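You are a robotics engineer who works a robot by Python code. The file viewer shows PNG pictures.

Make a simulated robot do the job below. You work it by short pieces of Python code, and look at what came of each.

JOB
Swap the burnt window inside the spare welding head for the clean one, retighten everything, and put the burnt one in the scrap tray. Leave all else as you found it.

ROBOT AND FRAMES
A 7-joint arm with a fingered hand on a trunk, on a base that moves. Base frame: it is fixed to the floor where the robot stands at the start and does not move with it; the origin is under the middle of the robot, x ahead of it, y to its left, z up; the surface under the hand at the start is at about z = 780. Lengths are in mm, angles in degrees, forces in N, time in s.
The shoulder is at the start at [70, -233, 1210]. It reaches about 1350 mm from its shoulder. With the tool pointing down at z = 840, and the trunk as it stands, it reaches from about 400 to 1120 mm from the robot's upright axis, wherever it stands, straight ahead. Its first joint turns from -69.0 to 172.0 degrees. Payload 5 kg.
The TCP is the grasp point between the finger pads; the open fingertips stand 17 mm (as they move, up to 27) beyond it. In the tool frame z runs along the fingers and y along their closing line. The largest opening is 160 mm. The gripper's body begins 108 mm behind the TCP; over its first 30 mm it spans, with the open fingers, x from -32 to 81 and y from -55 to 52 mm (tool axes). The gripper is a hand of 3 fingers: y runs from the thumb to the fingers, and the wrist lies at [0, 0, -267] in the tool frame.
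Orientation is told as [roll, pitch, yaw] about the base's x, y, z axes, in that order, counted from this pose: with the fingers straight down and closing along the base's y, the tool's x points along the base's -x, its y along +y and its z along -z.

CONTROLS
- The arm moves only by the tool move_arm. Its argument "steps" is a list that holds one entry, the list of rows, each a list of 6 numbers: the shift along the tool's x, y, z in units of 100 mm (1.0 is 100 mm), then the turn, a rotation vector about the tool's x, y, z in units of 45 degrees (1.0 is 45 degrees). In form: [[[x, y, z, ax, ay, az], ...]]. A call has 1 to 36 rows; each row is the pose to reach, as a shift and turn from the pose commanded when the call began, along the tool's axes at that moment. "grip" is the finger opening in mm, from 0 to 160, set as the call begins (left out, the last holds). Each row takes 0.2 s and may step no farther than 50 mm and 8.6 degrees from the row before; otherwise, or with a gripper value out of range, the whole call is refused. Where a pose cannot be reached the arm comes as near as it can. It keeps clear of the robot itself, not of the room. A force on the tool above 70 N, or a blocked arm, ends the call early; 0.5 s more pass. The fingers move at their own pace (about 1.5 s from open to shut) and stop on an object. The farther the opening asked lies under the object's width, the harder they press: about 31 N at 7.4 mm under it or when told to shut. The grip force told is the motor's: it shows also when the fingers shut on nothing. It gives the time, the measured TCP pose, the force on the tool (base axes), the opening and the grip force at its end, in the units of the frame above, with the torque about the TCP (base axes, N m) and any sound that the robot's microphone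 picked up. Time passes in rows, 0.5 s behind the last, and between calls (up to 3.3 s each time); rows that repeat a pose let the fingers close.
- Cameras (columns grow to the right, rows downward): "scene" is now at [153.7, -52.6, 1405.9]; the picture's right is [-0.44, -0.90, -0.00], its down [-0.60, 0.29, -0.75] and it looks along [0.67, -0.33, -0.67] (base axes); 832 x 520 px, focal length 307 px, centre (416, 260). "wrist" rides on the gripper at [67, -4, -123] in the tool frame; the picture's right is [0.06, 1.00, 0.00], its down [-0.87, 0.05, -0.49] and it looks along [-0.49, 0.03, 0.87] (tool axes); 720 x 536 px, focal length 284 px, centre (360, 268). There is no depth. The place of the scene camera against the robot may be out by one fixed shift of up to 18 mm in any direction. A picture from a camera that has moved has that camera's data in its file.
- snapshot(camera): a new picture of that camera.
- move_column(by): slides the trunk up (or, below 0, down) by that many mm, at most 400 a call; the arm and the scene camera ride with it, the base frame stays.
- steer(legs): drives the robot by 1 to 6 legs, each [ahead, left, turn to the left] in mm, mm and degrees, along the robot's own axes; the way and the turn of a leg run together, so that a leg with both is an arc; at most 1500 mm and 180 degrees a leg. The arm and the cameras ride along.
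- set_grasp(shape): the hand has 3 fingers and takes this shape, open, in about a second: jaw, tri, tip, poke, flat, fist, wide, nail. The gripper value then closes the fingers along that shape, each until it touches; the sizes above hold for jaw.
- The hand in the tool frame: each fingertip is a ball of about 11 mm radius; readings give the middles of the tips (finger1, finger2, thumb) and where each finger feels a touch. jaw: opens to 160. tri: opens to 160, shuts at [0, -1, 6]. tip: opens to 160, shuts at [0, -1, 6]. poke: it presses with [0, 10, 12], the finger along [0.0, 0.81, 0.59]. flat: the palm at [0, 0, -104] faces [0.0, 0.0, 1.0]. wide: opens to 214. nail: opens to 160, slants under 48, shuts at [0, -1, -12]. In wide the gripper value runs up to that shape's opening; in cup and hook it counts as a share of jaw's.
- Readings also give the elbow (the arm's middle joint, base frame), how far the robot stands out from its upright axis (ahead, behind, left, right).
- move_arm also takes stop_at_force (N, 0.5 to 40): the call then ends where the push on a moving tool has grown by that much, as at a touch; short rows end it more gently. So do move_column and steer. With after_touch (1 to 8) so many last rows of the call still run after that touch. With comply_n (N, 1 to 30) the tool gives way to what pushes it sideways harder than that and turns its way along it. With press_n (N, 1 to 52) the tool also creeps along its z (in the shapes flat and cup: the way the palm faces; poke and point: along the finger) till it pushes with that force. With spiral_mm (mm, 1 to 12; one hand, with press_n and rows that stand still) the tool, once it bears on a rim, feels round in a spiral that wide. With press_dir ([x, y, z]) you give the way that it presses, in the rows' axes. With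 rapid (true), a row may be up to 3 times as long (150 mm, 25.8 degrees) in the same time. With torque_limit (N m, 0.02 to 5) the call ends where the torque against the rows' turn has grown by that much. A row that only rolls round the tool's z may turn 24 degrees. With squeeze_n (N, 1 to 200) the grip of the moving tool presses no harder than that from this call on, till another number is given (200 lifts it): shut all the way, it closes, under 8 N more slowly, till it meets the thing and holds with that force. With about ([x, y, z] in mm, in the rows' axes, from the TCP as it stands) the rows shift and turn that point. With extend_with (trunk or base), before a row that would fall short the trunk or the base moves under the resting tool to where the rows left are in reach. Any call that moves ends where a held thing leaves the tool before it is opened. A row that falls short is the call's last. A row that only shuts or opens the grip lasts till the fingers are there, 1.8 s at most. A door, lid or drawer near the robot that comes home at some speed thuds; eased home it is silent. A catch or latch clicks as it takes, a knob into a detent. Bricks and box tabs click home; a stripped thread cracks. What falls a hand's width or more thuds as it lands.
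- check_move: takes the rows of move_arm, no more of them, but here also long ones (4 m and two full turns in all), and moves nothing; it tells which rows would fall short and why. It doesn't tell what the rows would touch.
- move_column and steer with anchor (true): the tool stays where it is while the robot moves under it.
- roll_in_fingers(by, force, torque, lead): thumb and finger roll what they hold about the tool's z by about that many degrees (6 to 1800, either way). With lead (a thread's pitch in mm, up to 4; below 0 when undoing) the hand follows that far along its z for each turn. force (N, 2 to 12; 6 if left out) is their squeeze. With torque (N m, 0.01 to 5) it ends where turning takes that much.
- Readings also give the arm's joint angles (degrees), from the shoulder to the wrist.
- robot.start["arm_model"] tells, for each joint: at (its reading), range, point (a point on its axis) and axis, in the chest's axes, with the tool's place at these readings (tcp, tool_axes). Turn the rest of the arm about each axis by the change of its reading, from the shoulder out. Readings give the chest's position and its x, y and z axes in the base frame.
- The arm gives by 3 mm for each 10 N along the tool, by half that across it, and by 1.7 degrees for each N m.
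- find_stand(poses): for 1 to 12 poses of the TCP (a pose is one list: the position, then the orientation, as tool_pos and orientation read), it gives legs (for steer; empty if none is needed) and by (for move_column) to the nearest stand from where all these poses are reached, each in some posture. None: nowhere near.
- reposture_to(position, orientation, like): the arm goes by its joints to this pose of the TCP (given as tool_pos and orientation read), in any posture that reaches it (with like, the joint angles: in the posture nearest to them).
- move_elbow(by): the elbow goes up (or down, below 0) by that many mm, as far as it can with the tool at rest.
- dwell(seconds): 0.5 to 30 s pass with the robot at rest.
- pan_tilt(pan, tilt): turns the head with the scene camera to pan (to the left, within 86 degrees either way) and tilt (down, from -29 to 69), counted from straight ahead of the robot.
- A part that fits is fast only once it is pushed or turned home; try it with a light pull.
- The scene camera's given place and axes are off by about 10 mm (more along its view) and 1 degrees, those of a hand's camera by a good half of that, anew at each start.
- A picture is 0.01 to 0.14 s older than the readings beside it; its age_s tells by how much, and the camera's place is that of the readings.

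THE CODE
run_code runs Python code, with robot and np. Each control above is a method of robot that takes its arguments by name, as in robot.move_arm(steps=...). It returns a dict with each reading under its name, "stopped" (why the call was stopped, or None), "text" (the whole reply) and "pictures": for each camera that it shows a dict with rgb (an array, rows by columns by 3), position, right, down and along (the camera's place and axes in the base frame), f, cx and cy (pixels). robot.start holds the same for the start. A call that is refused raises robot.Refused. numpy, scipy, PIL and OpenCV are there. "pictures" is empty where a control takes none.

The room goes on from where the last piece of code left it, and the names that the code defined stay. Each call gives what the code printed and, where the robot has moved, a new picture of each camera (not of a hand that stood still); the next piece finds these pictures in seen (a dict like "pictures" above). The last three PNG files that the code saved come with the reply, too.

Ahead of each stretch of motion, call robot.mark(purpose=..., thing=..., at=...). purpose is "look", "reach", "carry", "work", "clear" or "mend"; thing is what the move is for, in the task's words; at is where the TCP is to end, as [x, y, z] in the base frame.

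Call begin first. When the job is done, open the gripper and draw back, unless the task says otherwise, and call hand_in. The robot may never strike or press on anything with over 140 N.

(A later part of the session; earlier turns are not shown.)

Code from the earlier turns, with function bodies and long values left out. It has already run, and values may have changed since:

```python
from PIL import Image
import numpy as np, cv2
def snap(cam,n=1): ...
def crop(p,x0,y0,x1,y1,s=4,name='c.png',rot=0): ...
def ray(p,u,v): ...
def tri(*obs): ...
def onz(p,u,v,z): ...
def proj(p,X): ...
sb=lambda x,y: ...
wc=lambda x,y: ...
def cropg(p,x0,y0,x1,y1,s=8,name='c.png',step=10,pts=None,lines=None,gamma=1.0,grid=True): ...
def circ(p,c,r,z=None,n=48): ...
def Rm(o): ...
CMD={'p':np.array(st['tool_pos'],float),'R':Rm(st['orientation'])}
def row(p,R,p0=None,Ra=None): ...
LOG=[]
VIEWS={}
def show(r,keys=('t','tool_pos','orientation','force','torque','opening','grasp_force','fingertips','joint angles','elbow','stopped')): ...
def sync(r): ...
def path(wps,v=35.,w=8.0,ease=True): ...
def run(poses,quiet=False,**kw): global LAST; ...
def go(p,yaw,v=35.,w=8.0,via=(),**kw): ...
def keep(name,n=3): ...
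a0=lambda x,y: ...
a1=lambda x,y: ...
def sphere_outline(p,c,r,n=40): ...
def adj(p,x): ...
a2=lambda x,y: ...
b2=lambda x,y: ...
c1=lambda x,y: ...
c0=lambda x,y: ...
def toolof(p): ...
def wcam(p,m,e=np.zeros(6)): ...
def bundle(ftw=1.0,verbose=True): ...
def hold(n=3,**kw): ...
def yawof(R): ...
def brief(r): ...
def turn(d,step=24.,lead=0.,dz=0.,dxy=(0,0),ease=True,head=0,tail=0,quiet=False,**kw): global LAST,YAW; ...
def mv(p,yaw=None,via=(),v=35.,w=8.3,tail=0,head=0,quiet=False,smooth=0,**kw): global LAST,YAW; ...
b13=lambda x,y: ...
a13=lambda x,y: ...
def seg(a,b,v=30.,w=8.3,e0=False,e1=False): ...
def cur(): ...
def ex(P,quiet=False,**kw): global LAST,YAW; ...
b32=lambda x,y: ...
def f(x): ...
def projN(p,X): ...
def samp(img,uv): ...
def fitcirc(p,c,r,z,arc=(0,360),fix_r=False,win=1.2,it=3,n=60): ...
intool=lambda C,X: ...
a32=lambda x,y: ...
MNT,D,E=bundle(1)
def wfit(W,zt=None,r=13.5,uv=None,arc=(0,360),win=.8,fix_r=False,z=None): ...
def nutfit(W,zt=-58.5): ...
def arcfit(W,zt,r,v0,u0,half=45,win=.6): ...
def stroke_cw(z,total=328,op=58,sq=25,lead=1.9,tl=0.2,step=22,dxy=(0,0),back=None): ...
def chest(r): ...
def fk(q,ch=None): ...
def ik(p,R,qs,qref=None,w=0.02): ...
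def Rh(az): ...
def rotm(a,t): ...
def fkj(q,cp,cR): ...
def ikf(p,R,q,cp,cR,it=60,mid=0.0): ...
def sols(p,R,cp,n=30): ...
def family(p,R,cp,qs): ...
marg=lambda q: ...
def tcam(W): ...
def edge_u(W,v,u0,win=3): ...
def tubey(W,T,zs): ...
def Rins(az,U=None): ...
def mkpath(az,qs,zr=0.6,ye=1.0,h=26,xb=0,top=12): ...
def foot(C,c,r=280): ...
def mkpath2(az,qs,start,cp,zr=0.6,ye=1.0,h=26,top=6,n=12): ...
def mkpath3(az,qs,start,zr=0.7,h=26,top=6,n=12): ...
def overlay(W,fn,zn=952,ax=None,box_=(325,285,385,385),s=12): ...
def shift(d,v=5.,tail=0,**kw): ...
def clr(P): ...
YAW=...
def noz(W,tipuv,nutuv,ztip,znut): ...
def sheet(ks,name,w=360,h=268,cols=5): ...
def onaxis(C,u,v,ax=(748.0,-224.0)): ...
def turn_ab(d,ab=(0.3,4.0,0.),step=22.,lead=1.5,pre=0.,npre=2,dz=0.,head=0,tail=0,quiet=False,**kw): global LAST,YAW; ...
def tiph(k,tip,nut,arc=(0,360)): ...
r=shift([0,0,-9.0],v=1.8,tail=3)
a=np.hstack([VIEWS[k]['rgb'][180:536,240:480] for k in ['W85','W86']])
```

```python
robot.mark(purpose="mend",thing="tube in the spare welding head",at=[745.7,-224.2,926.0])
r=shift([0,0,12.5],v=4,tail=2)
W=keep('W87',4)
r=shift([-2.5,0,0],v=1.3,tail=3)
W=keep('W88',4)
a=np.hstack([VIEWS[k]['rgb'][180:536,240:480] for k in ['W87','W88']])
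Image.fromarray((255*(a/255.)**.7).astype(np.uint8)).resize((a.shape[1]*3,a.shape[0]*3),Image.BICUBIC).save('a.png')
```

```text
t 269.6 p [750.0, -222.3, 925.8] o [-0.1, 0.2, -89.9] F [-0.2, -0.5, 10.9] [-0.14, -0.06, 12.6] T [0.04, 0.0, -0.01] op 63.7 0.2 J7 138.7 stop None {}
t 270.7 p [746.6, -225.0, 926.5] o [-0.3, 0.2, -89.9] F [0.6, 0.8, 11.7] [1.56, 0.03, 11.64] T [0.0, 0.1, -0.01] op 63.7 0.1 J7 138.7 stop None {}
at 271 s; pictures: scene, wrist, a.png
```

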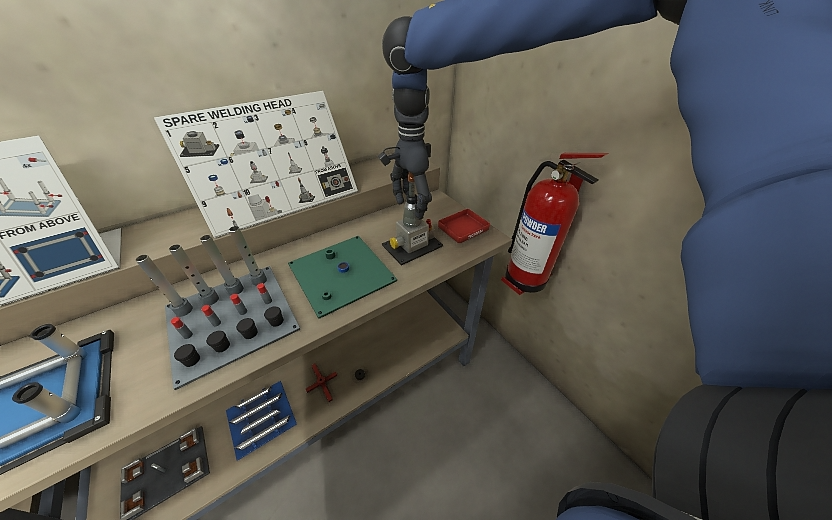

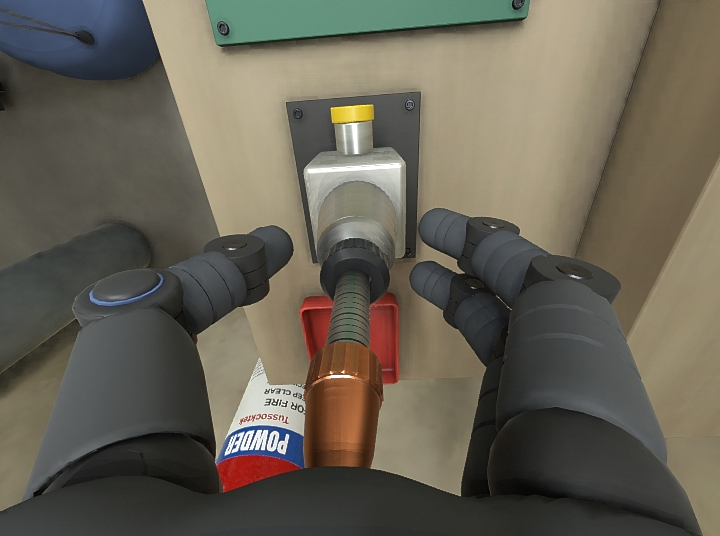

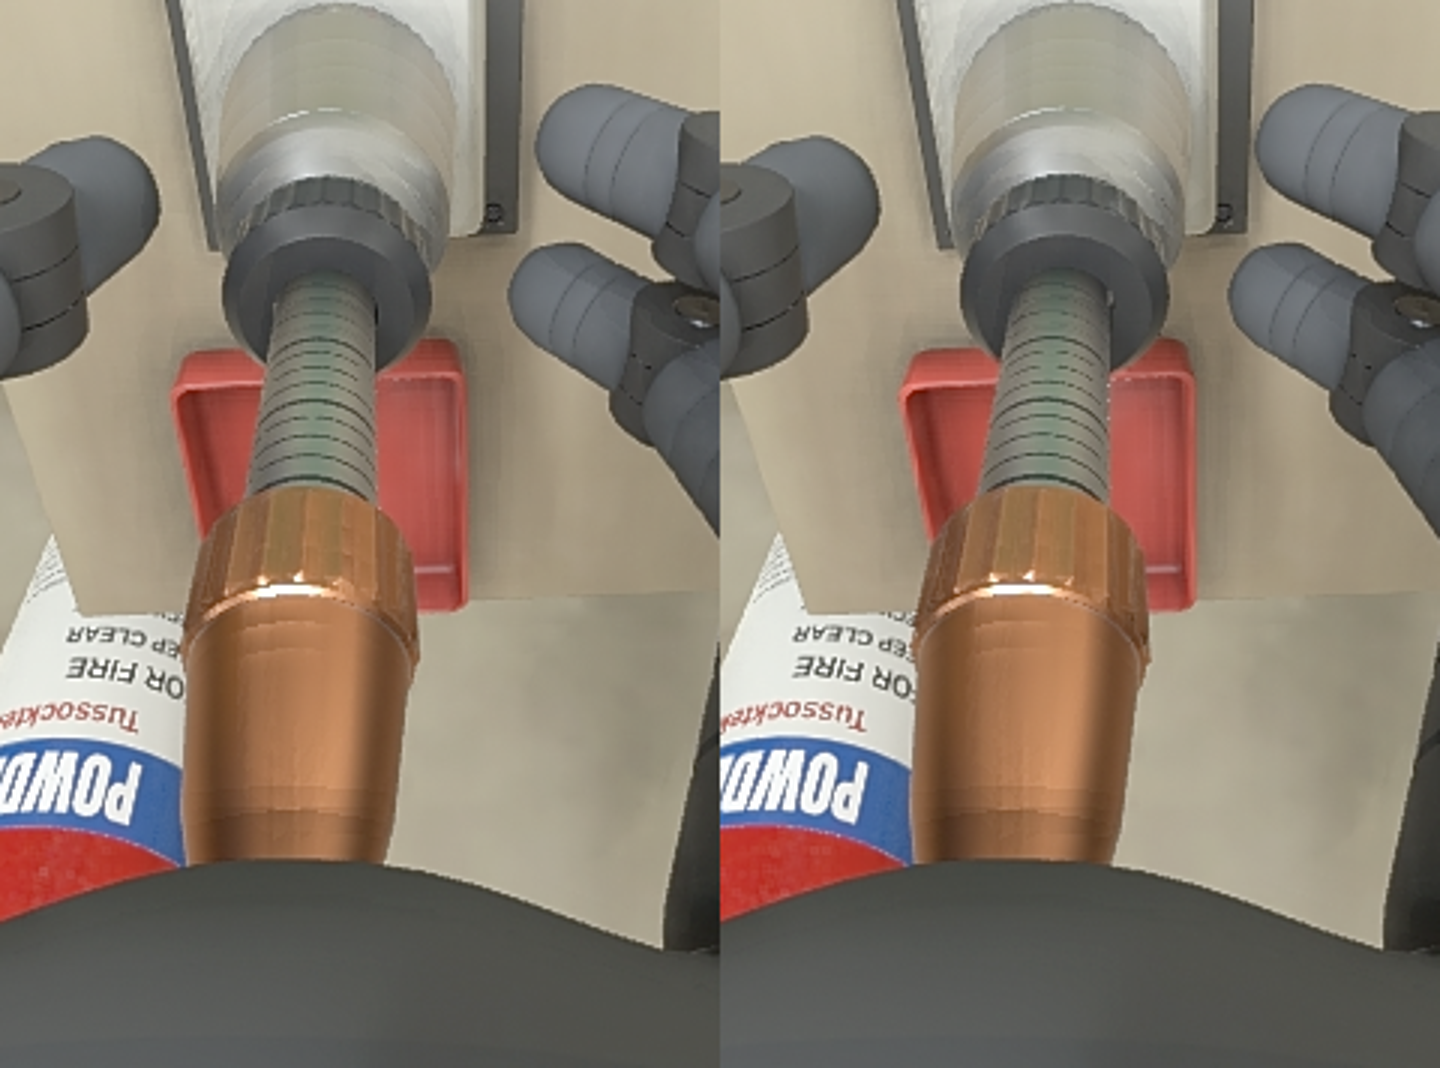

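```python
robot.mark(purpose="mend",thing="lock nut of the spare welding head",at=[746.0,-223.4,952.0])
A=np.array([748.2,-224.4,952.0])
p=A-Rm([0,0,-116])@np.array([0,2.5,0])
r=mv(p,-116,via=[([747.2,-224.2,931.0],-90)],v=10,w=8,tail=1,grip=48)
W=keep('W89',6)
C=wcam(W,MNT)
X,rr,e=fitcirc(C,A,15.3,949.0,arc=(0,360),win=1.5,fix_r=True); print(X,intool(C,X),e)
cropg(W,300,180,420,440,5,'a.png',step=10,gamma=0.6,lines=[circ(C,X,15.3)])
```

```text
t 272.4 p [745.8, -225.4, 951.8] o [-0.3, 0.3, -115.8] F [-0.2, 0.0, 0.0]  T [-0.01, 0.03, -0.02] op 48.4 0.0 J7 163.8 stop None {}
[ 748.8  -222.94  949.  ] [1.17 2.53 3.09] 0.2077706815634892
at 272 s; pictures: scene, wrist, a.png
```

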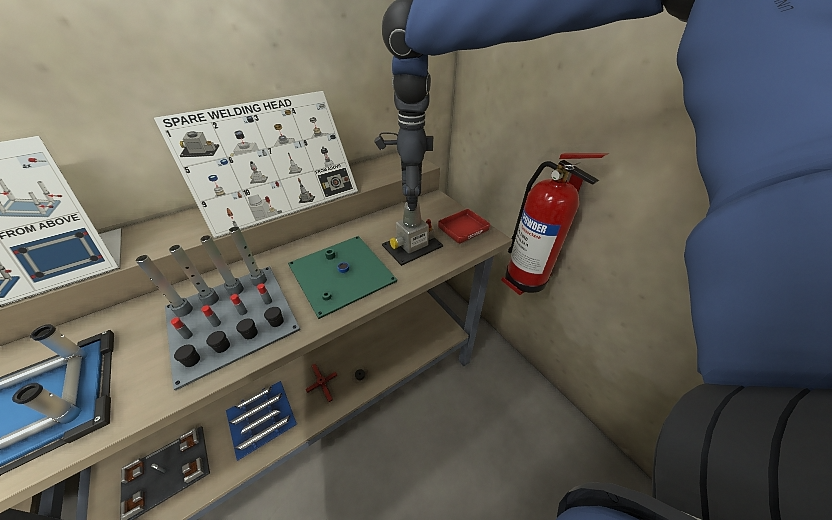

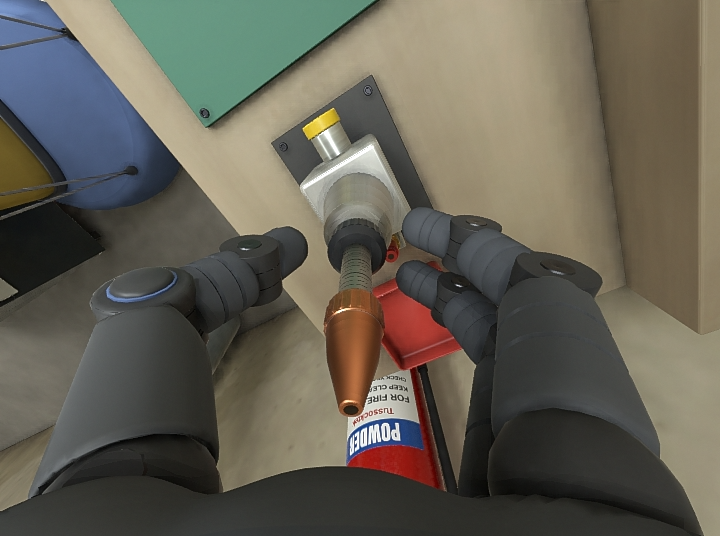

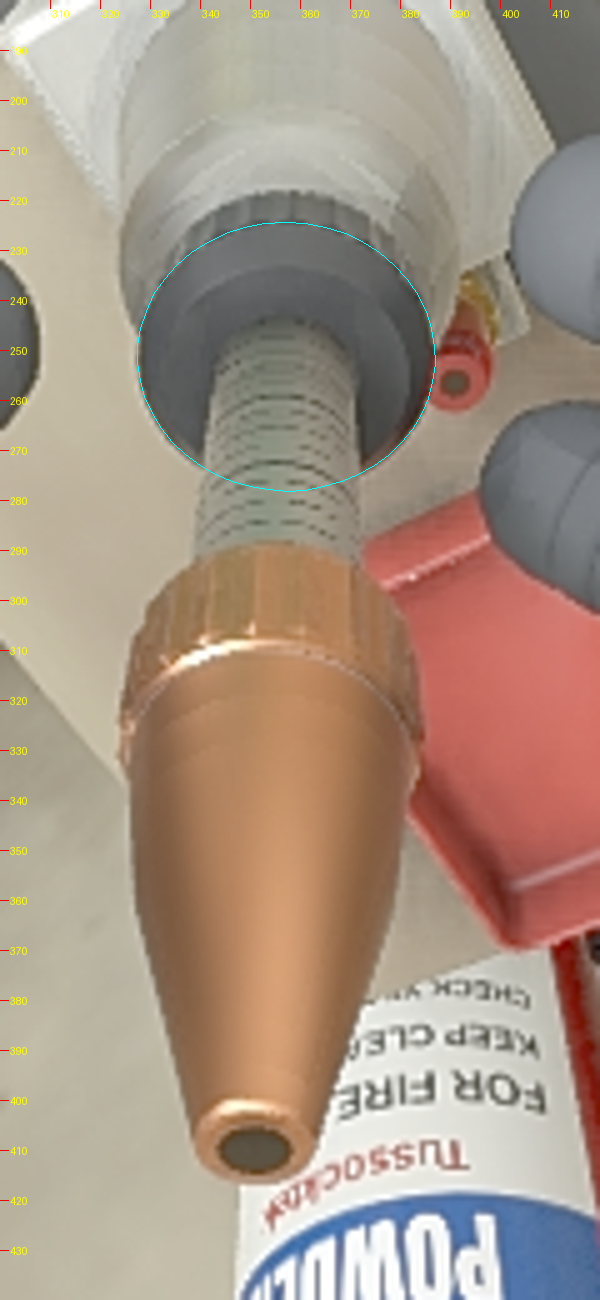

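```python
tiph('W89',(351,409.5),(357.3,251))
def oncyl(C,u,v,ax,r):
    o,d=ray(C,u,v); a=o[:2]-np.array(ax[:2]); A_=d[:2]@d[:2]; B_=a@d[:2]; D_=B_*B_-A_*(a@a-r*r); t=(-B_-np.sqrt(D_))/A_; return o+d*t
for n,(u,v,rr) in dict(low=(355,259.2,7),mid=(355,272.2,7),kn=(354.5,288.5,10.3),ktop=(354,308.5,10.0)).items(): print(n,oncyl(C,u,v,X,rr)[2])
robot.mark(purpose="mend",thing="lock nut of the spare welding head",at=[746.3,-224.0,951.5])
d=CMD['R']@np.array([0.8,0,0.5])
r=shift(d,v=2,tail=1,grip=0,squeeze_n=28); r=hold(2,quiet=True); brief(r); print(r['fingertips'],r['touch'])
for dd in (5,6):
    r=turn_ab(dd,ab=(0.3,2.5,0),step=3,tail=1,lead=0)
W=keep('W90',4)
```

```text
W89 [ 746.02 -222.92  952.09] nut [ 748.73 -223.11  949.  ] [0.98 2.53 3.08] 0.13 tip [ 748.5  -223.01 1036.6 ] [  1.45   1.99 -84.52]
low 969.8470509694699
mid 981.3415156106314
kn 998.4230703325206
ktop 1009.3580914371305
t 275.0 p [746.8, -222.1, 951.1] o [-0.2, 0.3, -115.6] F [-0.4, 3.1, 0.9]  T [-0.01, -0.02, 0.03] op 20.6 28.1 J7 163.8 stop None {}
t 275.6 p [746.7, -222.0, 951.0] o [-0.2, 0.3, -115.6] F [-1.2, 1.9, -0.5] [-0.99, 3.36, 0.23] T [0.0, -0.04, 0.09] op 21.0 27.8 J7 163.8 stop None {}
[[14.6, 19.0, 6.0], [-15.5, 20.1, 5.7], [0.4, -21.0, 4.1]] [[9.3, 12.7, 5.5], [-10.7, 14.3, 5.8], [0.0, -13.1, 4.7]]
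t 276.5 p [746.8, -222.0, 950.9] o [-0.1, 0.1, -111.1] F [-2.1, 5.3, 0.1]  T [-0.02, 0.01, -0.14] op 20.8 28.3 J7 159.5 stop None {}
t 277.4 p [746.5, -222.6, 950.9] o [-0.2, 0.2, -105.5] F [-4.1, 5.1, 1.1]  T [0.0, -0.02, -0.24] op 20.7 28.2 J7 153.7 stop None {}
at 277 s; pictures: scene, wrist
```

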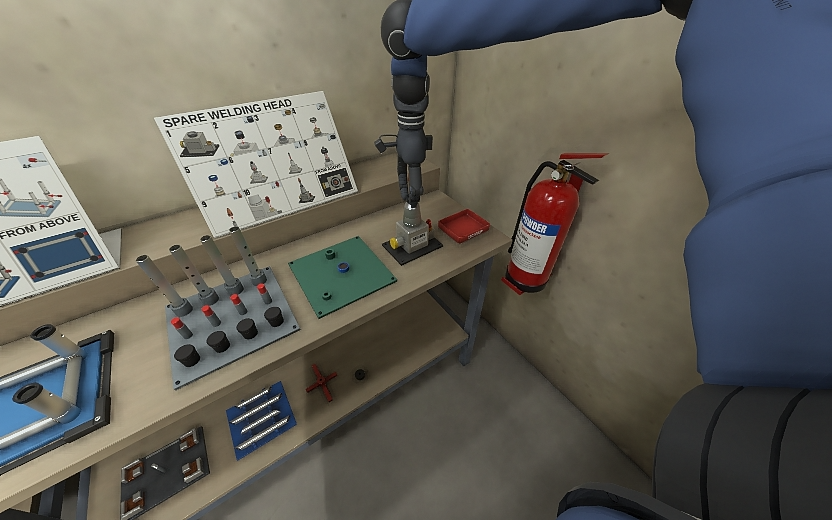

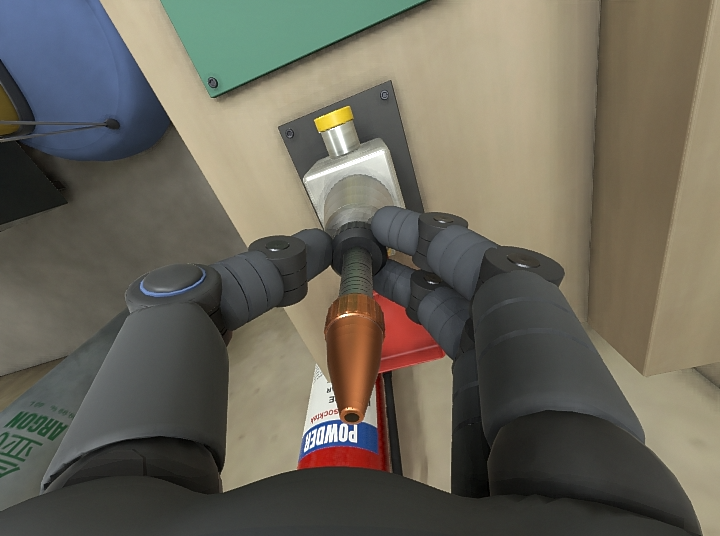

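```python
robot.mark(purpose="mend",thing="lock nut of the spare welding head",at=[748.0,-222.0,951.7])
r=mv(CMD['p']+[-0.6,0.9,0],YAW+8,w=4,tail=1)
r=turn_ab(12,ab=(0.3,2.5,0),step=6,tail=1,lead=1.5)
r=turn_ab(24,ab=(0.3,2.5,0),step=8,tail=2,lead=1.5)
W=keep('W91',4)
a=np.hstack([VIEWS[k]['rgb'][130:330,280:440] for k in ['W90','W91']])
Image.fromarray((255*(a/255.)**.6).astype(np.uint8)).resize((a.shape[1]*5,a.shape[0]*5),Image.BICUBIC).save('a.png')
```

```text
t 278.3 p [745.6, -224.7, 950.7] o [-0.1, 0.1, -97.4] F [-1.4, 1.7, 0.5]  T [-0.03, -0.03, -0.25] op 20.7 28.0 J7 146.2 stop None {}
t 279.4 p [745.4, -225.0, 950.8] o [0.2, 0.1, -84.9] F [-2.2, 1.1, -1.2]  T [-0.04, -0.04, -0.08] op 20.7 28.1 J7 133.8 stop None {}
t 280.6 p [747.1, -225.1, 951.1] o [0.0, 0.4, -61.0] F [-6.0, 0.5, -0.3] [-5.97, 1.34, -0.04] T [0.02, 0.0, -0.07] op 21.0 27.9 J7 110.1 stop None {}
at 281 s; pictures: scene, wrist, a.png
```

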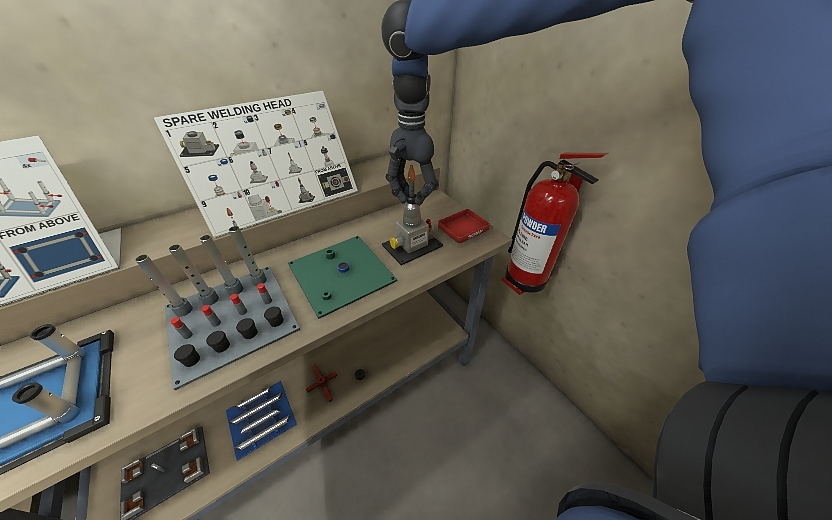

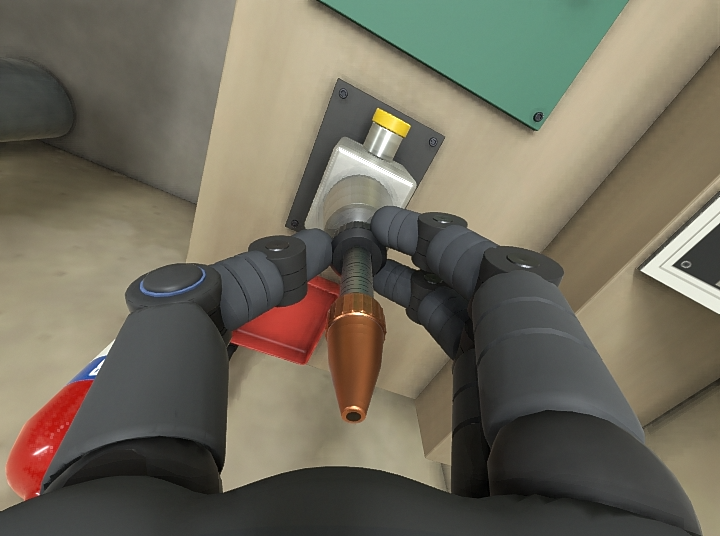

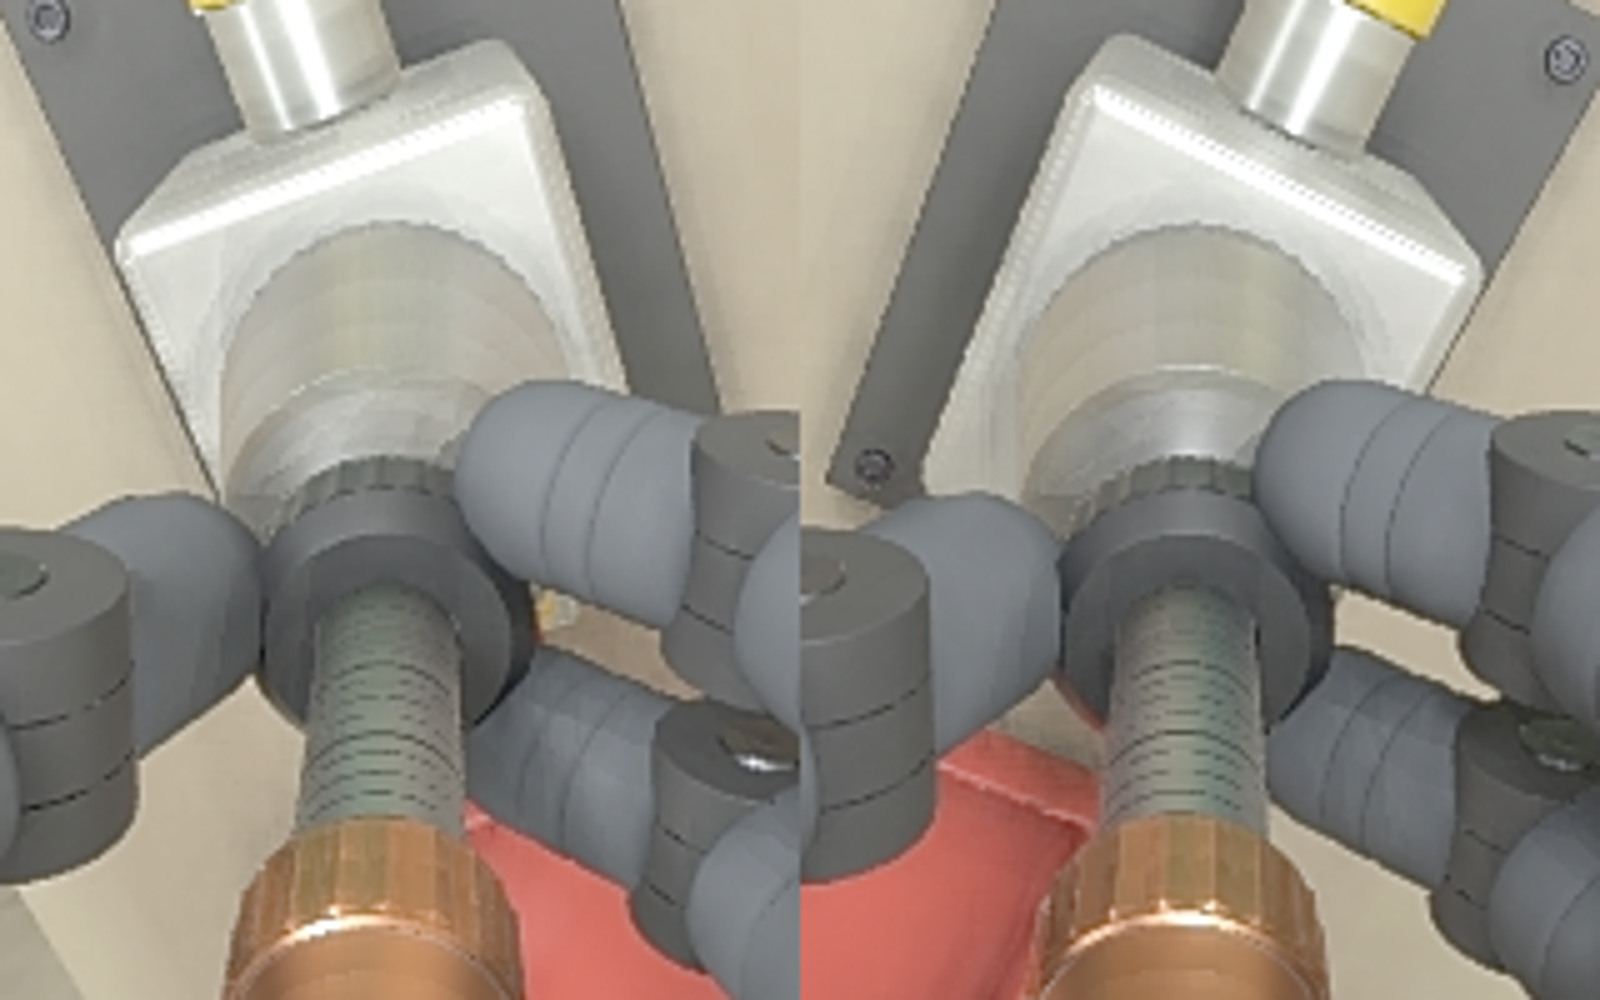

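```python
robot.mark(purpose="mend",thing="lock nut of the spare welding head",at=[747.0,-222.0,952.6])
r=mv(CMD['p']+[-0.9,0.2,0],YAW+6,w=7)
r=turn_ab(150-YAW,ab=(0.3,2.0,0),step=22,tail=2,lead=1.5,torque_limit=0.25)
W=keep('W92',4)
print(CMD['p'],YAW)
a=np.hstack([VIEWS[k]['rgb'][130:330,280:440] for k in ['W91','W92']])
Image.fromarray((255*(a/255.)**.6).astype(np.uint8)).resize((a.shape[1]*5,a.shape[0]*5),Image.BICUBIC).save('a.png')
```

```text
t 281.2 p [747.0, -225.3, 951.1] o [0.0, 0.3, -55.1] F [-3.5, -0.2, 1.2]  T [0.01, -0.01, -0.04] op 21.0 28.1 J7 104.5 stop None {}
t 283.8 p [750.1, -224.5, 952.3] o [0.2, 0.1, 150.1] F [6.5, -4.5, -2.2] [5.51, -3.81, -1.17] T [-0.1, -0.02, 0.02] op 21.1 27.7 J7 -97.0 stop None {}
[ 747.37 -220.16  952.5 ] 150
at 284 s; pictures: scene, wrist, a.png
```

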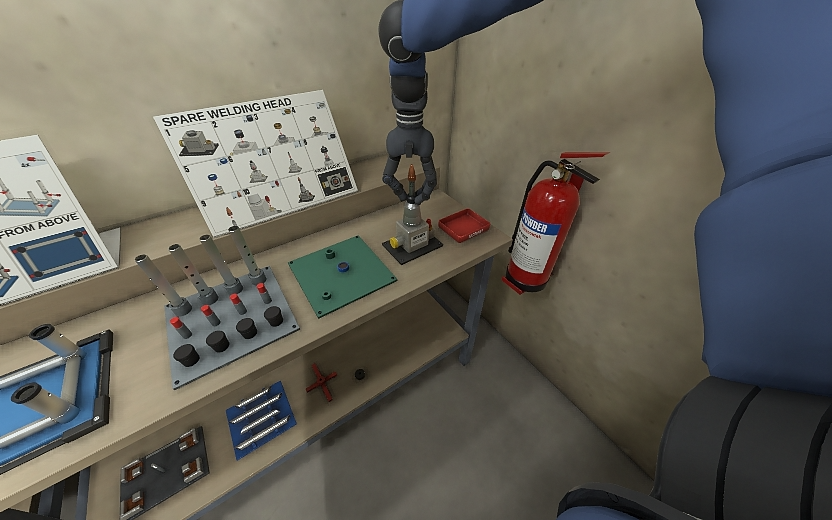

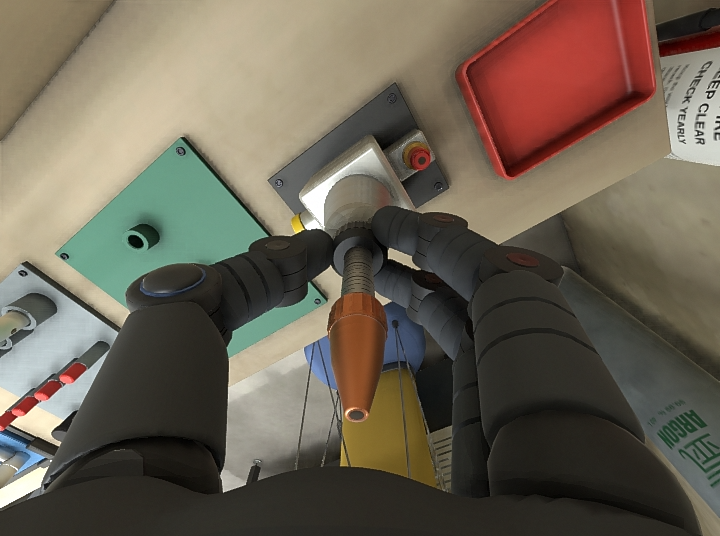

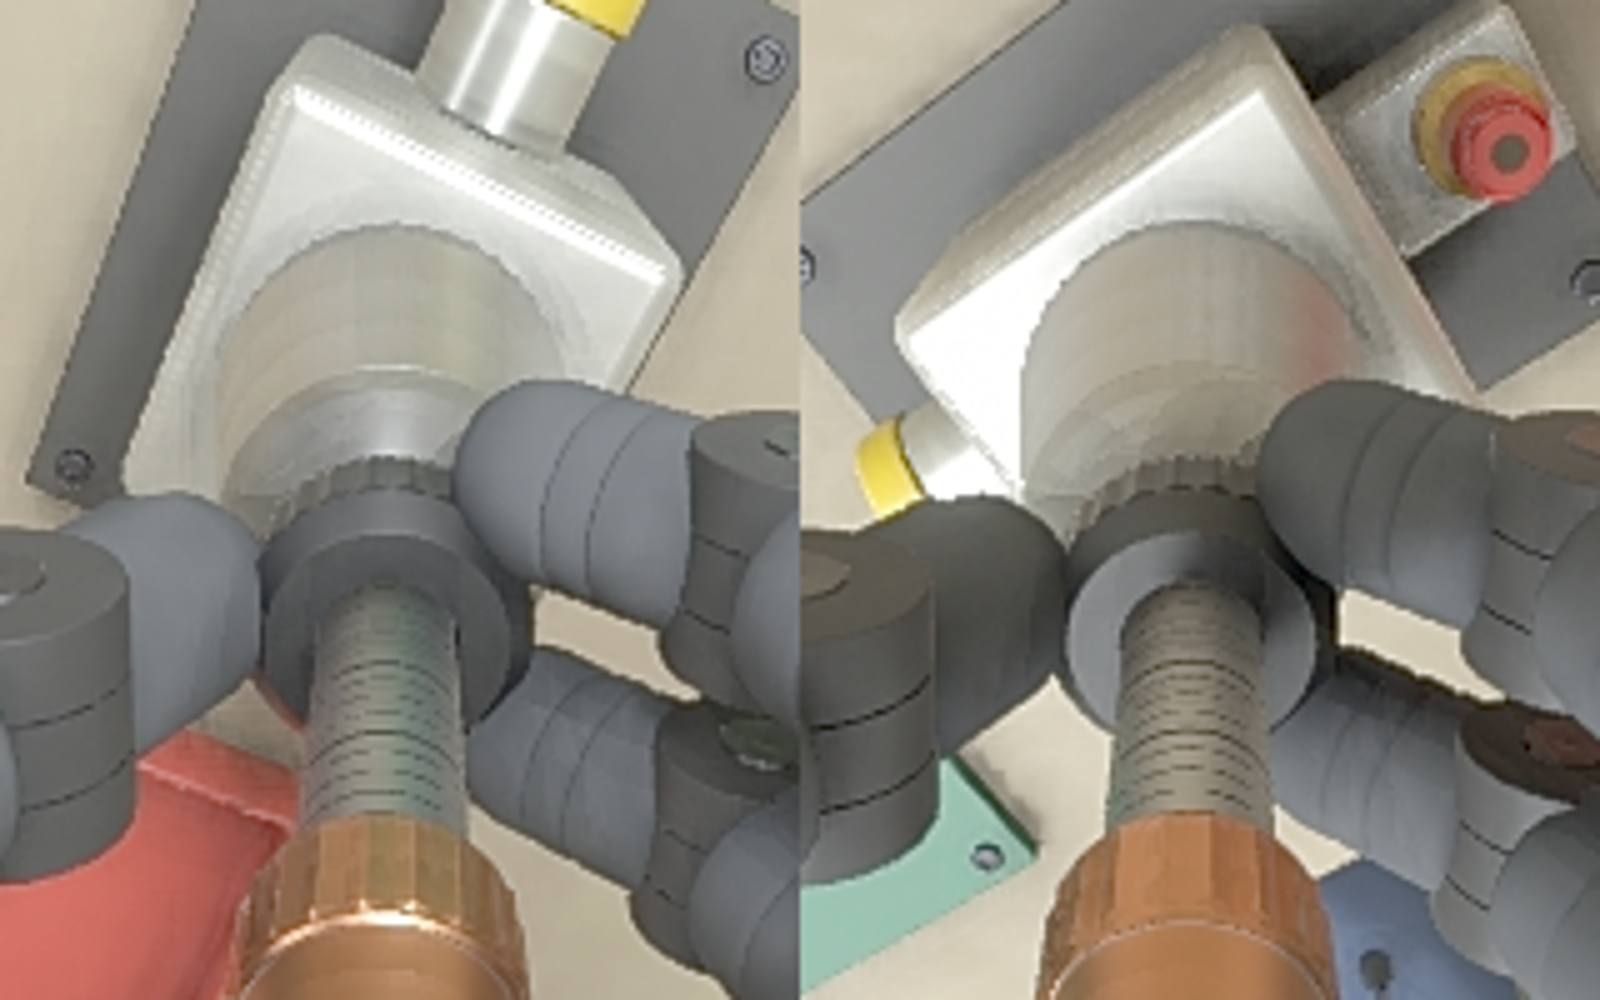

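```python
robot.mark(purpose="mend",thing="tube in the spare welding head",at=[748.1,-223.9,925.5])
r=mv([748.1,-223.9,931.0],205,via=[([748.1,-223.0,951.0],158)],v=8,w=8,head=2,grip=64)
r=shift([0,0,-15],v=2.5,tail=2)
W=keep('W93',4)
r=shift([0,0,5],v=5,tail=2)
W=keep('W94',4)
r=shift(CMD['R']@np.array([0,2.5,0]),v=1.3,tail=3)
W=keep('W95',4)
a=np.hstack([VIEWS[k]['rgb'][180:536,270:430] for k in ['W93','W94','W95']])
Image.fromarray((255*(a/255.)**.7).astype(np.uint8)).resize((a.shape[1]*3,a.shape[0]*3),Image.BICUBIC).save('a.png')
```

```text
t 287.7 p [749.3, -224.5, 930.8] o [0.0, 0.1, -154.5] F [0.1, -0.6, 0.0]  T [0.01, 0.02, -0.03] op 64.5 0.0 J7 -155.4 stop None {}
t 289.4 p [749.6, -222.9, 925.3] o [-0.2, 0.4, -154.7] F [-0.2, -1.1, 22.4] [0.38, -1.11, 21.58] T [0.11, 0.01, 0.0] op 64.5 0.0 J7 -155.4 stop None {}
t 290.1 p [748.5, -224.9, 926.3] o [-0.3, 0.2, -154.7] F [-0.4, 0.3, 11.3] [0.33, 0.02, 12.42] T [0.01, 0.02, 0.0] op 64.5 0.1 J7 -155.4 stop None {}
t 291.2 p [749.2, -226.7, 926.1] o [-0.2, 0.2, -154.7] F [0.4, 0.7, 12.2] [-0.24, 0.21, 13.1] T [-0.01, 0.02, -0.02] op 64.5 0.1 J7 -155.6 stop None {}
at 291 s; pictures: scene, wrist, a.png
```

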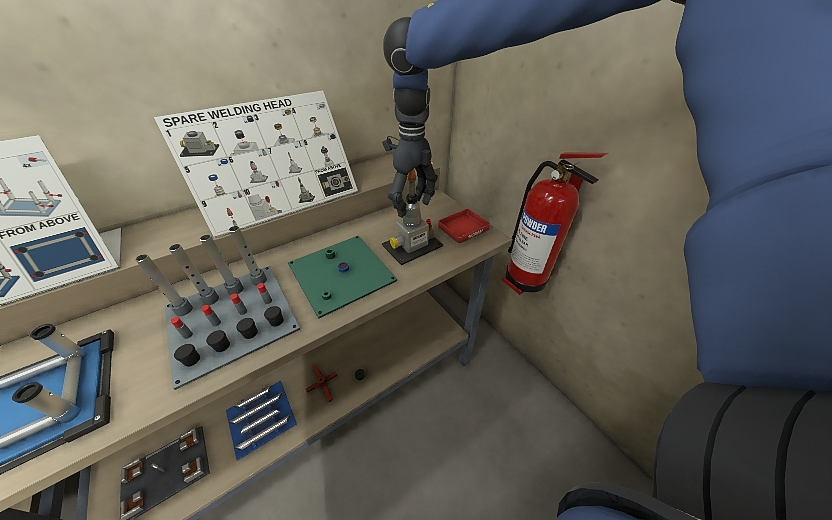

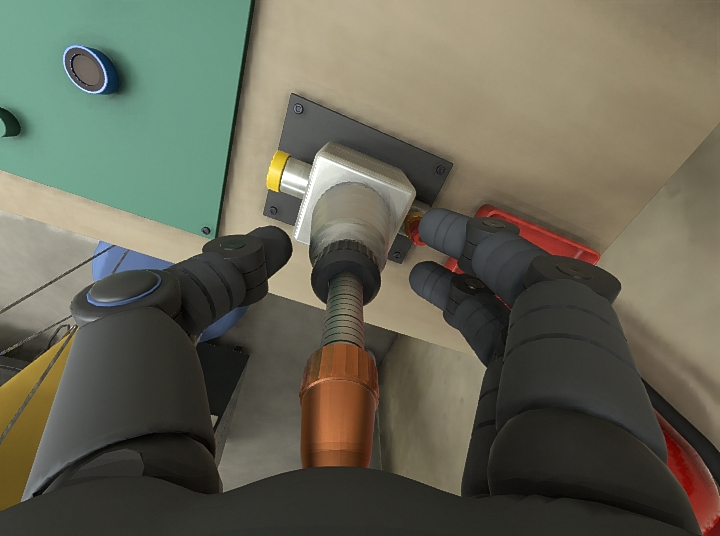

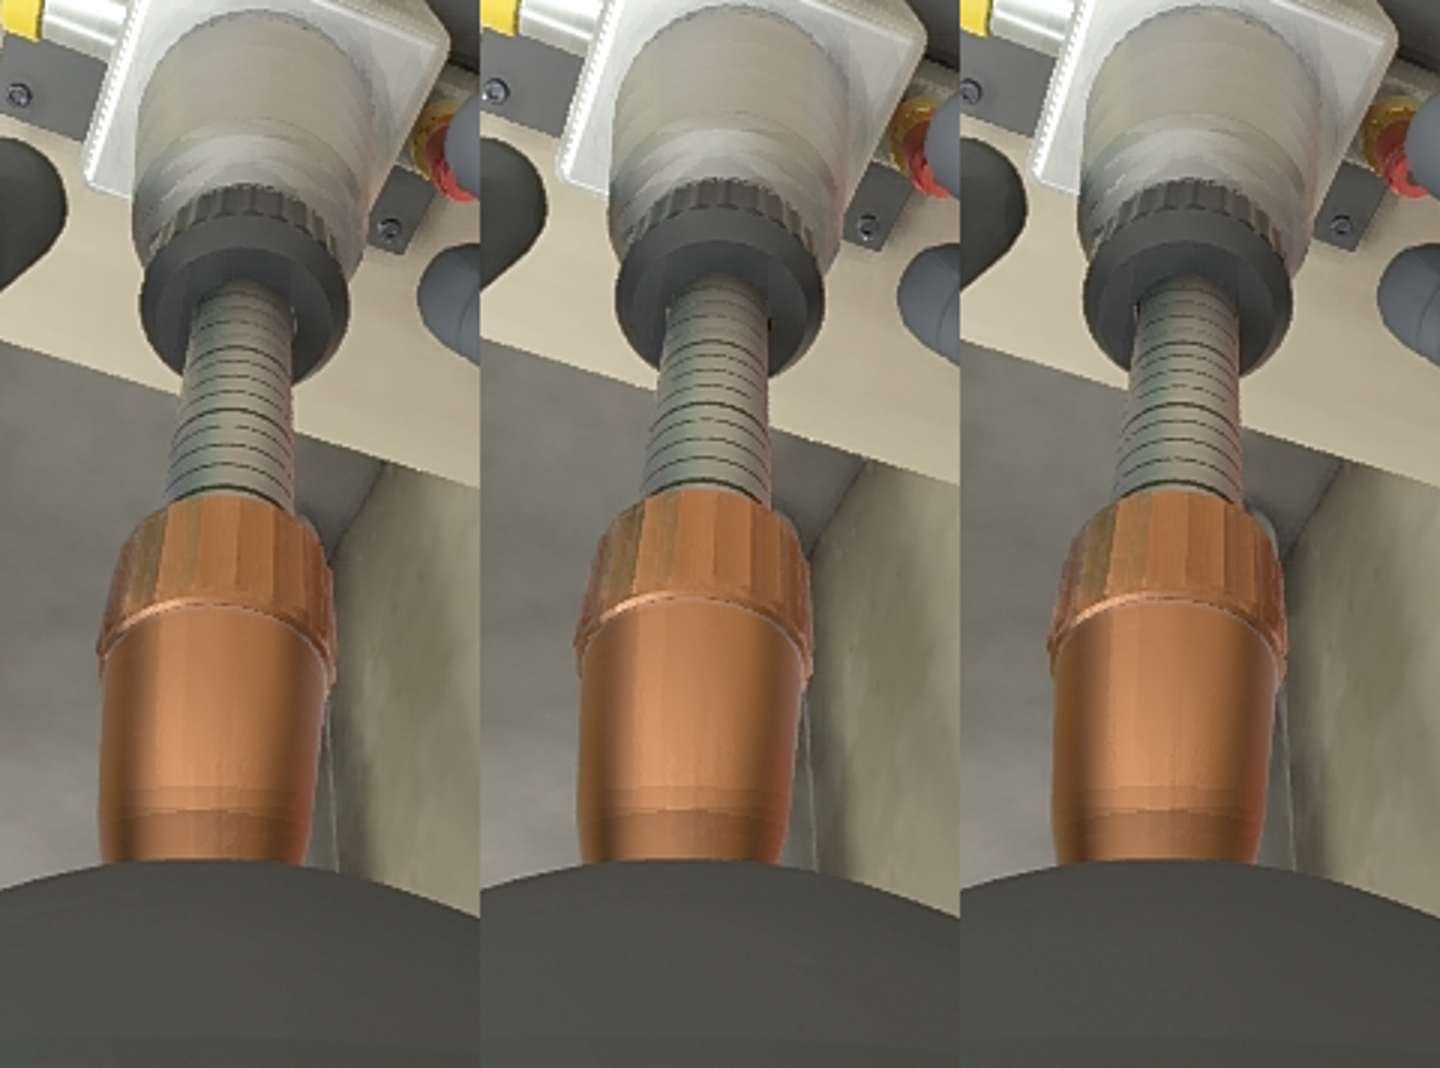

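```python
for r in LOG:
    if 58<r['t']<186:
        print(r['t'],r['tool_pos'],r['orientation'][2],r['force'],r.get('mean force'),r['torque'],r['opening'],(r['stopped'] or '')[:40],r.get('heard',''))
```

```text
58.5 [749.4, -224.6, 896.1] 84.1 [-0.9, 1.6, -1.4] [0.22, 2.51, -1.59] [0.01, 0.1, -0.02] 39.5  
60.8 [748.4, -224.3, 897.2] -125.8 [-0.9, 5.9, -7.7] [-1.36, 5.11, -6.54] [-0.02, -0.04, 0.0] 38.8  
66.9 [748.3, -224.5, 896.8] -96.1 [0.8, 0.6, 0.7] None [0.0, 0.02, 0.04] 57.7  
68.4 [746.1, -224.4, 896.9] -95.8 [-1.5, -0.2, -0.6] [-0.66, 0.07, 0.3] [0.06, -0.02, -0.04] 39.4  
70.9 [748.7, -225.0, 897.7] 69.0 [1.8, -3.8, -4.7] [1.52, -1.61, -4.64] [-0.02, -0.02, -0.02] 39.4  
73.4 [746.6, -225.3, 898.9] -126.1 [-2.0, 0.4, -2.5] [-2.38, 0.57, -2.34] [-0.03, 0.03, 0.03] 39.4  
74.3 [746.6, -225.3, 899.3] -126.0 [-2.6, 0.5, -9.1] [-2.7, -0.29, -8.25] [0.05, 0.06, 0.0] 39.3  
79.6 [748.0, -225.1, 899.5] -96.2 [-0.3, 0.3, -0.3] None [0.02, -0.02, -0.02] 58.0  
81.1 [748.3, -225.2, 899.4] -96.1 [-0.7, -0.2, 0.5] [-0.04, -0.09, 0.37] [0.03, -0.07, -0.02] 40.9  
83.7 [747.7, -223.9, 901.6] 68.9 [-0.7, 0.7, -2.2] [-0.03, 0.76, -1.82] [-0.01, 0.04, -0.01] 39.4  
87.2 [748.1, -224.9, 969.5] 68.8 [-0.5, 1.3, -1.3] None [0.01, 0.0, -0.04] 39.4  
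90.1 [799.2, -57.4, 827.3] 68.8 [0.5, 0.2, -1.9] None [0.01, 0.02, 0.0] 39.4  
92.2 [799.2, -58.5, 816.1] 68.8 [0.4, -0.3, -0.6] None [0.0, 0.0, -0.01] 39.6 stopped in row 8: the force on the tool  
94.7 [800.3, -56.7, 914.8] 68.8 [0.1, -0.1, -0.6] None [-0.01, 0.01, 0.04] 60.1  
97.0 [747.1, -224.9, 958.1] 8.0 [0.4, 0.7, -0.5] None [0.02, 0.02, -0.01] 51.9  
98.5 [748.2, -224.1, 924.5] 8.1 [0.0, -0.3, 0.0] None [0.0, 0.0, 0.01] 41.5  
100.2 [748.4, -224.3, 924.8] 8.1 [-0.5, -0.2, 0.4] [0.05, 0.15, 0.04] [0.02, 0.02, 0.0] 17.2  
101.1 [749.3, -227.3, 925.2] 8.1 [0.1, -0.1, -0.7] [0.03, 0.01, 0.3] [0.0, -0.02, 0.02] 17.6  
103.0 [747.6, -228.1, 938.3] 8.1 [-0.2, 0.5, -0.3] None [0.0, 0.03, 0.02] 17.6  
106.1 [735.4, -10.1, 815.0] 8.1 [-0.3, 0.0, 0.2] None [-0.01, 0.03, 0.02] 17.4  
108.3 [735.3, -10.7, 807.5] 8.1 [-0.6, -0.4, 0.5] None [0.0, 0.05, -0.01] 17.5 stopped in row 9: the force on the tool  
109.7 [734.6, -9.9, 806.8] 8.1 [0.0, 0.3, 1.0] None [-0.03, 0.01, 0.02] 42.0  
112.0 [690.8, 56.3, 812.4] -15.8 [-0.6, -0.2, 0.2] None [-0.03, -0.02, 0.01] 42.2  
113.7 [690.2, 55.7, 806.1] -15.8 [0.0, -0.4, -0.1] None [0.04, 0.01, -0.01] 41.9 stopped in row 5: the force on the tool  
114.9 [690.2, 55.7, 806.0] -15.8 [0.4, -0.2, 0.6] [-0.09, -0.21, 1.11] [-0.02, 0.03, 0.0] 21.5  
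115.7 [692.3, 57.0, 815.3] -15.9 [0.0, -0.5, -0.2] None [-0.01, -0.03, -0.01] 21.5  
119.4 [747.8, -227.7, 940.7] 7.7 [-0.1, -0.4, -0.7] None [0.0, 0.02, -0.02] 21.5  
120.5 [748.5, -228.7, 932.9] 7.7 [-0.1, 0.0, 0.1] None [-0.01, -0.03, -0.01] 21.6  
121.2 [749.0, -228.5, 930.6] 7.7 [1.1, 0.3, -0.2] None [-0.02, 0.0, 0.0] 21.6  
124.2 [749.5, -230.1, 925.6] 7.7 [0.6, 0.3, 1.3] None [0.04, -0.02, -0.02] 21.9 stopped in row 12: the force on the tool 
125.6 [749.5, -230.0, 925.2] 7.7 [1.1, 0.2, 0.4] [0.13, 0.04, 0.69] [0.03, 0.0, 0.0] 43.9  
126.6 [748.9, -228.0, 957.8] 8.1 [-0.4, 0.9, 0.1] None [-0.02, -0.01, 0.02] 43.5  
129.5 [800.5, -58.2, 902.3] 101.8 [-0.1, -0.3, 0.5] None [-0.02, 0.05, 0.02] 67.1  
131.1 [799.6, -59.1, 813.6] 101.7 [-0.3, 0.0, 0.2] None [-0.03, 0.01, 0.03] 57.5  
132.7 [799.5, -58.9, 813.7] 101.7 [0.9, -0.6, -0.4] [-0.13, -0.05, 0.07] [0.0, 0.03, -0.02] 41.1  
136.0 [748.1, -225.4, 961.7] 159.1 [-0.4, -0.7, -2.0] None [-0.03, -0.01, -0.01] 40.2  
140.9 [747.6, -225.2, 897.9] 159.1 [-0.3, 1.4, -1.0] None [0.0, 0.0, -0.01] 40.2 stopped in row 22: the force on the tool 
141.5 [747.7, -225.1, 897.7] 159.0 [-1.7, 0.0, 3.3] [-1.5, 0.05, 3.24] [-0.03, -0.03, 0.02] 40.6  
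145.0 [746.5, -224.4, 896.2] -95.0 [0.1, 2.8, 5.0] [-0.24, 2.83, 3.55] [-0.01, -0.01, 0.01] 39.5  
150.7 [748.1, -224.7, 896.2] -126.9 [-0.6, 1.1, -0.1] None [-0.02, 0.02, -0.04] 58.4  
152.2 [748.5, -223.9, 896.8] -127.2 [-1.2, 0.3, -1.2] [-0.15, 0.2, 0.09] [0.01, 0.01, -0.03] 40.7  
156.2 [747.9, -223.3, 895.9] -95.2 [-1.1, 2.0, -0.3] [-1.56, 1.8, 1.38] [0.03, 0.03, 0.04] 40.7  
161.0 [747.8, -223.8, 896.3] -126.9 [-0.2, -0.5, 0.5] None [0.0, -0.04, -0.02] 59.0  
162.8 [747.5, -223.5, 895.9] -127.1 [-0.5, 0.9, 0.5] [-0.16, 0.23, -0.02] [-0.03, -0.02, 0.03] 40.0  
166.6 [747.9, -225.6, 893.7] -95.4 [-2.7, 1.6, 1.2] [-2.46, 1.14, 1.91] [-0.01, -0.01, 0.02] 39.6  
171.8 [748.4, -225.6, 893.9] -155.2 [-0.2, 0.6, 1.2] None [0.0, -0.01, 0.0] 58.4  
173.5 [748.2, -225.3, 893.5] -155.2 [0.5, 2.4, -1.8] [-0.14, 0.42, 0.2] [-0.04, 0.0, 0.0] 39.2  
178.0 [747.8, -224.2, 894.1] 43.2 [-0.4, 2.3, 1.0] None [0.05, 0.04, -0.26] 39.1 stopped in row 21: the torque grew by th 
178.8 [747.7, -224.2, 894.2] 39.3 [0.4, 2.8, -0.8] None [0.07, 0.07, 0.3] 39.1  
179.6 [747.8, -224.3, 894.1] 34.4 [0.4, 1.8, 1.5] None [0.07, 0.03, 0.34] 39.1  
180.4 [747.8, -224.2, 894.1] 29.8 [-2.0, 0.7, 1.4] None [0.05, 0.04, 0.93] 39.1  
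183.5 [746.7, -223.5, 984.8] 34.5 [0.1, -0.3, 0.4] None [-0.02, 0.01, -0.01] 60.6
at 291 s; pictures: none, as the robot has not moved
```

```python
C=wcam(VIEWS['W95'],MNT)
X,rr,e=fitcirc(C,[748.2,-224,950],15.3,950.1,arc=(0,360),win=1.5,fix_r=True); X,rr,e=fitcirc(C,X,15.3,950.1,arc=(0,360),win=.8,fix_r=True)
o=intool(C,X); print(o,e); A=CMD['p']+CMD['R']@np.array([o[0],o[1],0]); print('axis',A)
p=A-CMD['R']@np.array([0.3,2.2,0]); p[2]=952.4
robot.mark(purpose="work",thing="lock nut of the spare welding head",at=[float(v) for v in p])
r=mv(p,via=[([p[0],p[1],930.0],YAW)],v=10,tail=0,grip=46)
W=keep('W96',4); C=wcam(W,MNT)
X,rr,e=fitcirc(C,X,15.3,950.1,arc=(0,360),win=1.5,fix_r=True); X,rr,e=fitcirc(C,X,15.3,950.1,arc=(0,360),win=.8,fix_r=True); print(intool(C,X),e)
r=hold(2,grip=0,squeeze_n=28,quiet=True); brief(r); print(r['fingertips'],r['touch'])
r=turn_ab(-222,ab=(0.3,2.2,0),step=22,dz=-0.4,tail=2,lead=1.5,torque_limit=0.15)
print(CMD['p'],YAW)
```

```text
[  0.68  -2.04 -24.3 ] 0.15909063548267266
axis [ 748.91 -224.03  921.  ]
t 292.8 p [747.5, -222.7, 952.6] o [-0.2, 0.1, -154.7] F [-0.7, 0.1, 0.8]  T [0.0, 0.01, 0.01] op 45.9 0.1 J7 -155.7 stop None {}
[-0.37  1.72  2.98] 0.1488570769061477
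t 294.5 p [747.8, -222.4, 951.5] o [-0.2, 0.1, -154.6] F [-1.4, 1.8, -0.5] [-0.19, 0.2, 0.19] T [-0.03, -0.02, 0.02] op 21.2 27.8 J7 -155.7 stop None {}
[[15.4, 18.6, 5.1], [-14.8, 19.1, 6.7], [0.2, -22.3, 3.6]] [[10.5, 12.6, 4.7], [-11.2, 13.2, 6.1], [0.2, -13.2, 3.9]]
t 297.5 p [745.8, -227.3, 950.5] o [0.1, 0.1, -17.1] F [-8.6, 2.0, 1.3] [-8.84, 2.21, 0.03] T [0.08, 0.07, 0.04] op 21.2 28.1 J7 64.4 stop None {}
[ 748.55 -226.22  951.07] -17
at 298 s; pictures: scene, wrist
```

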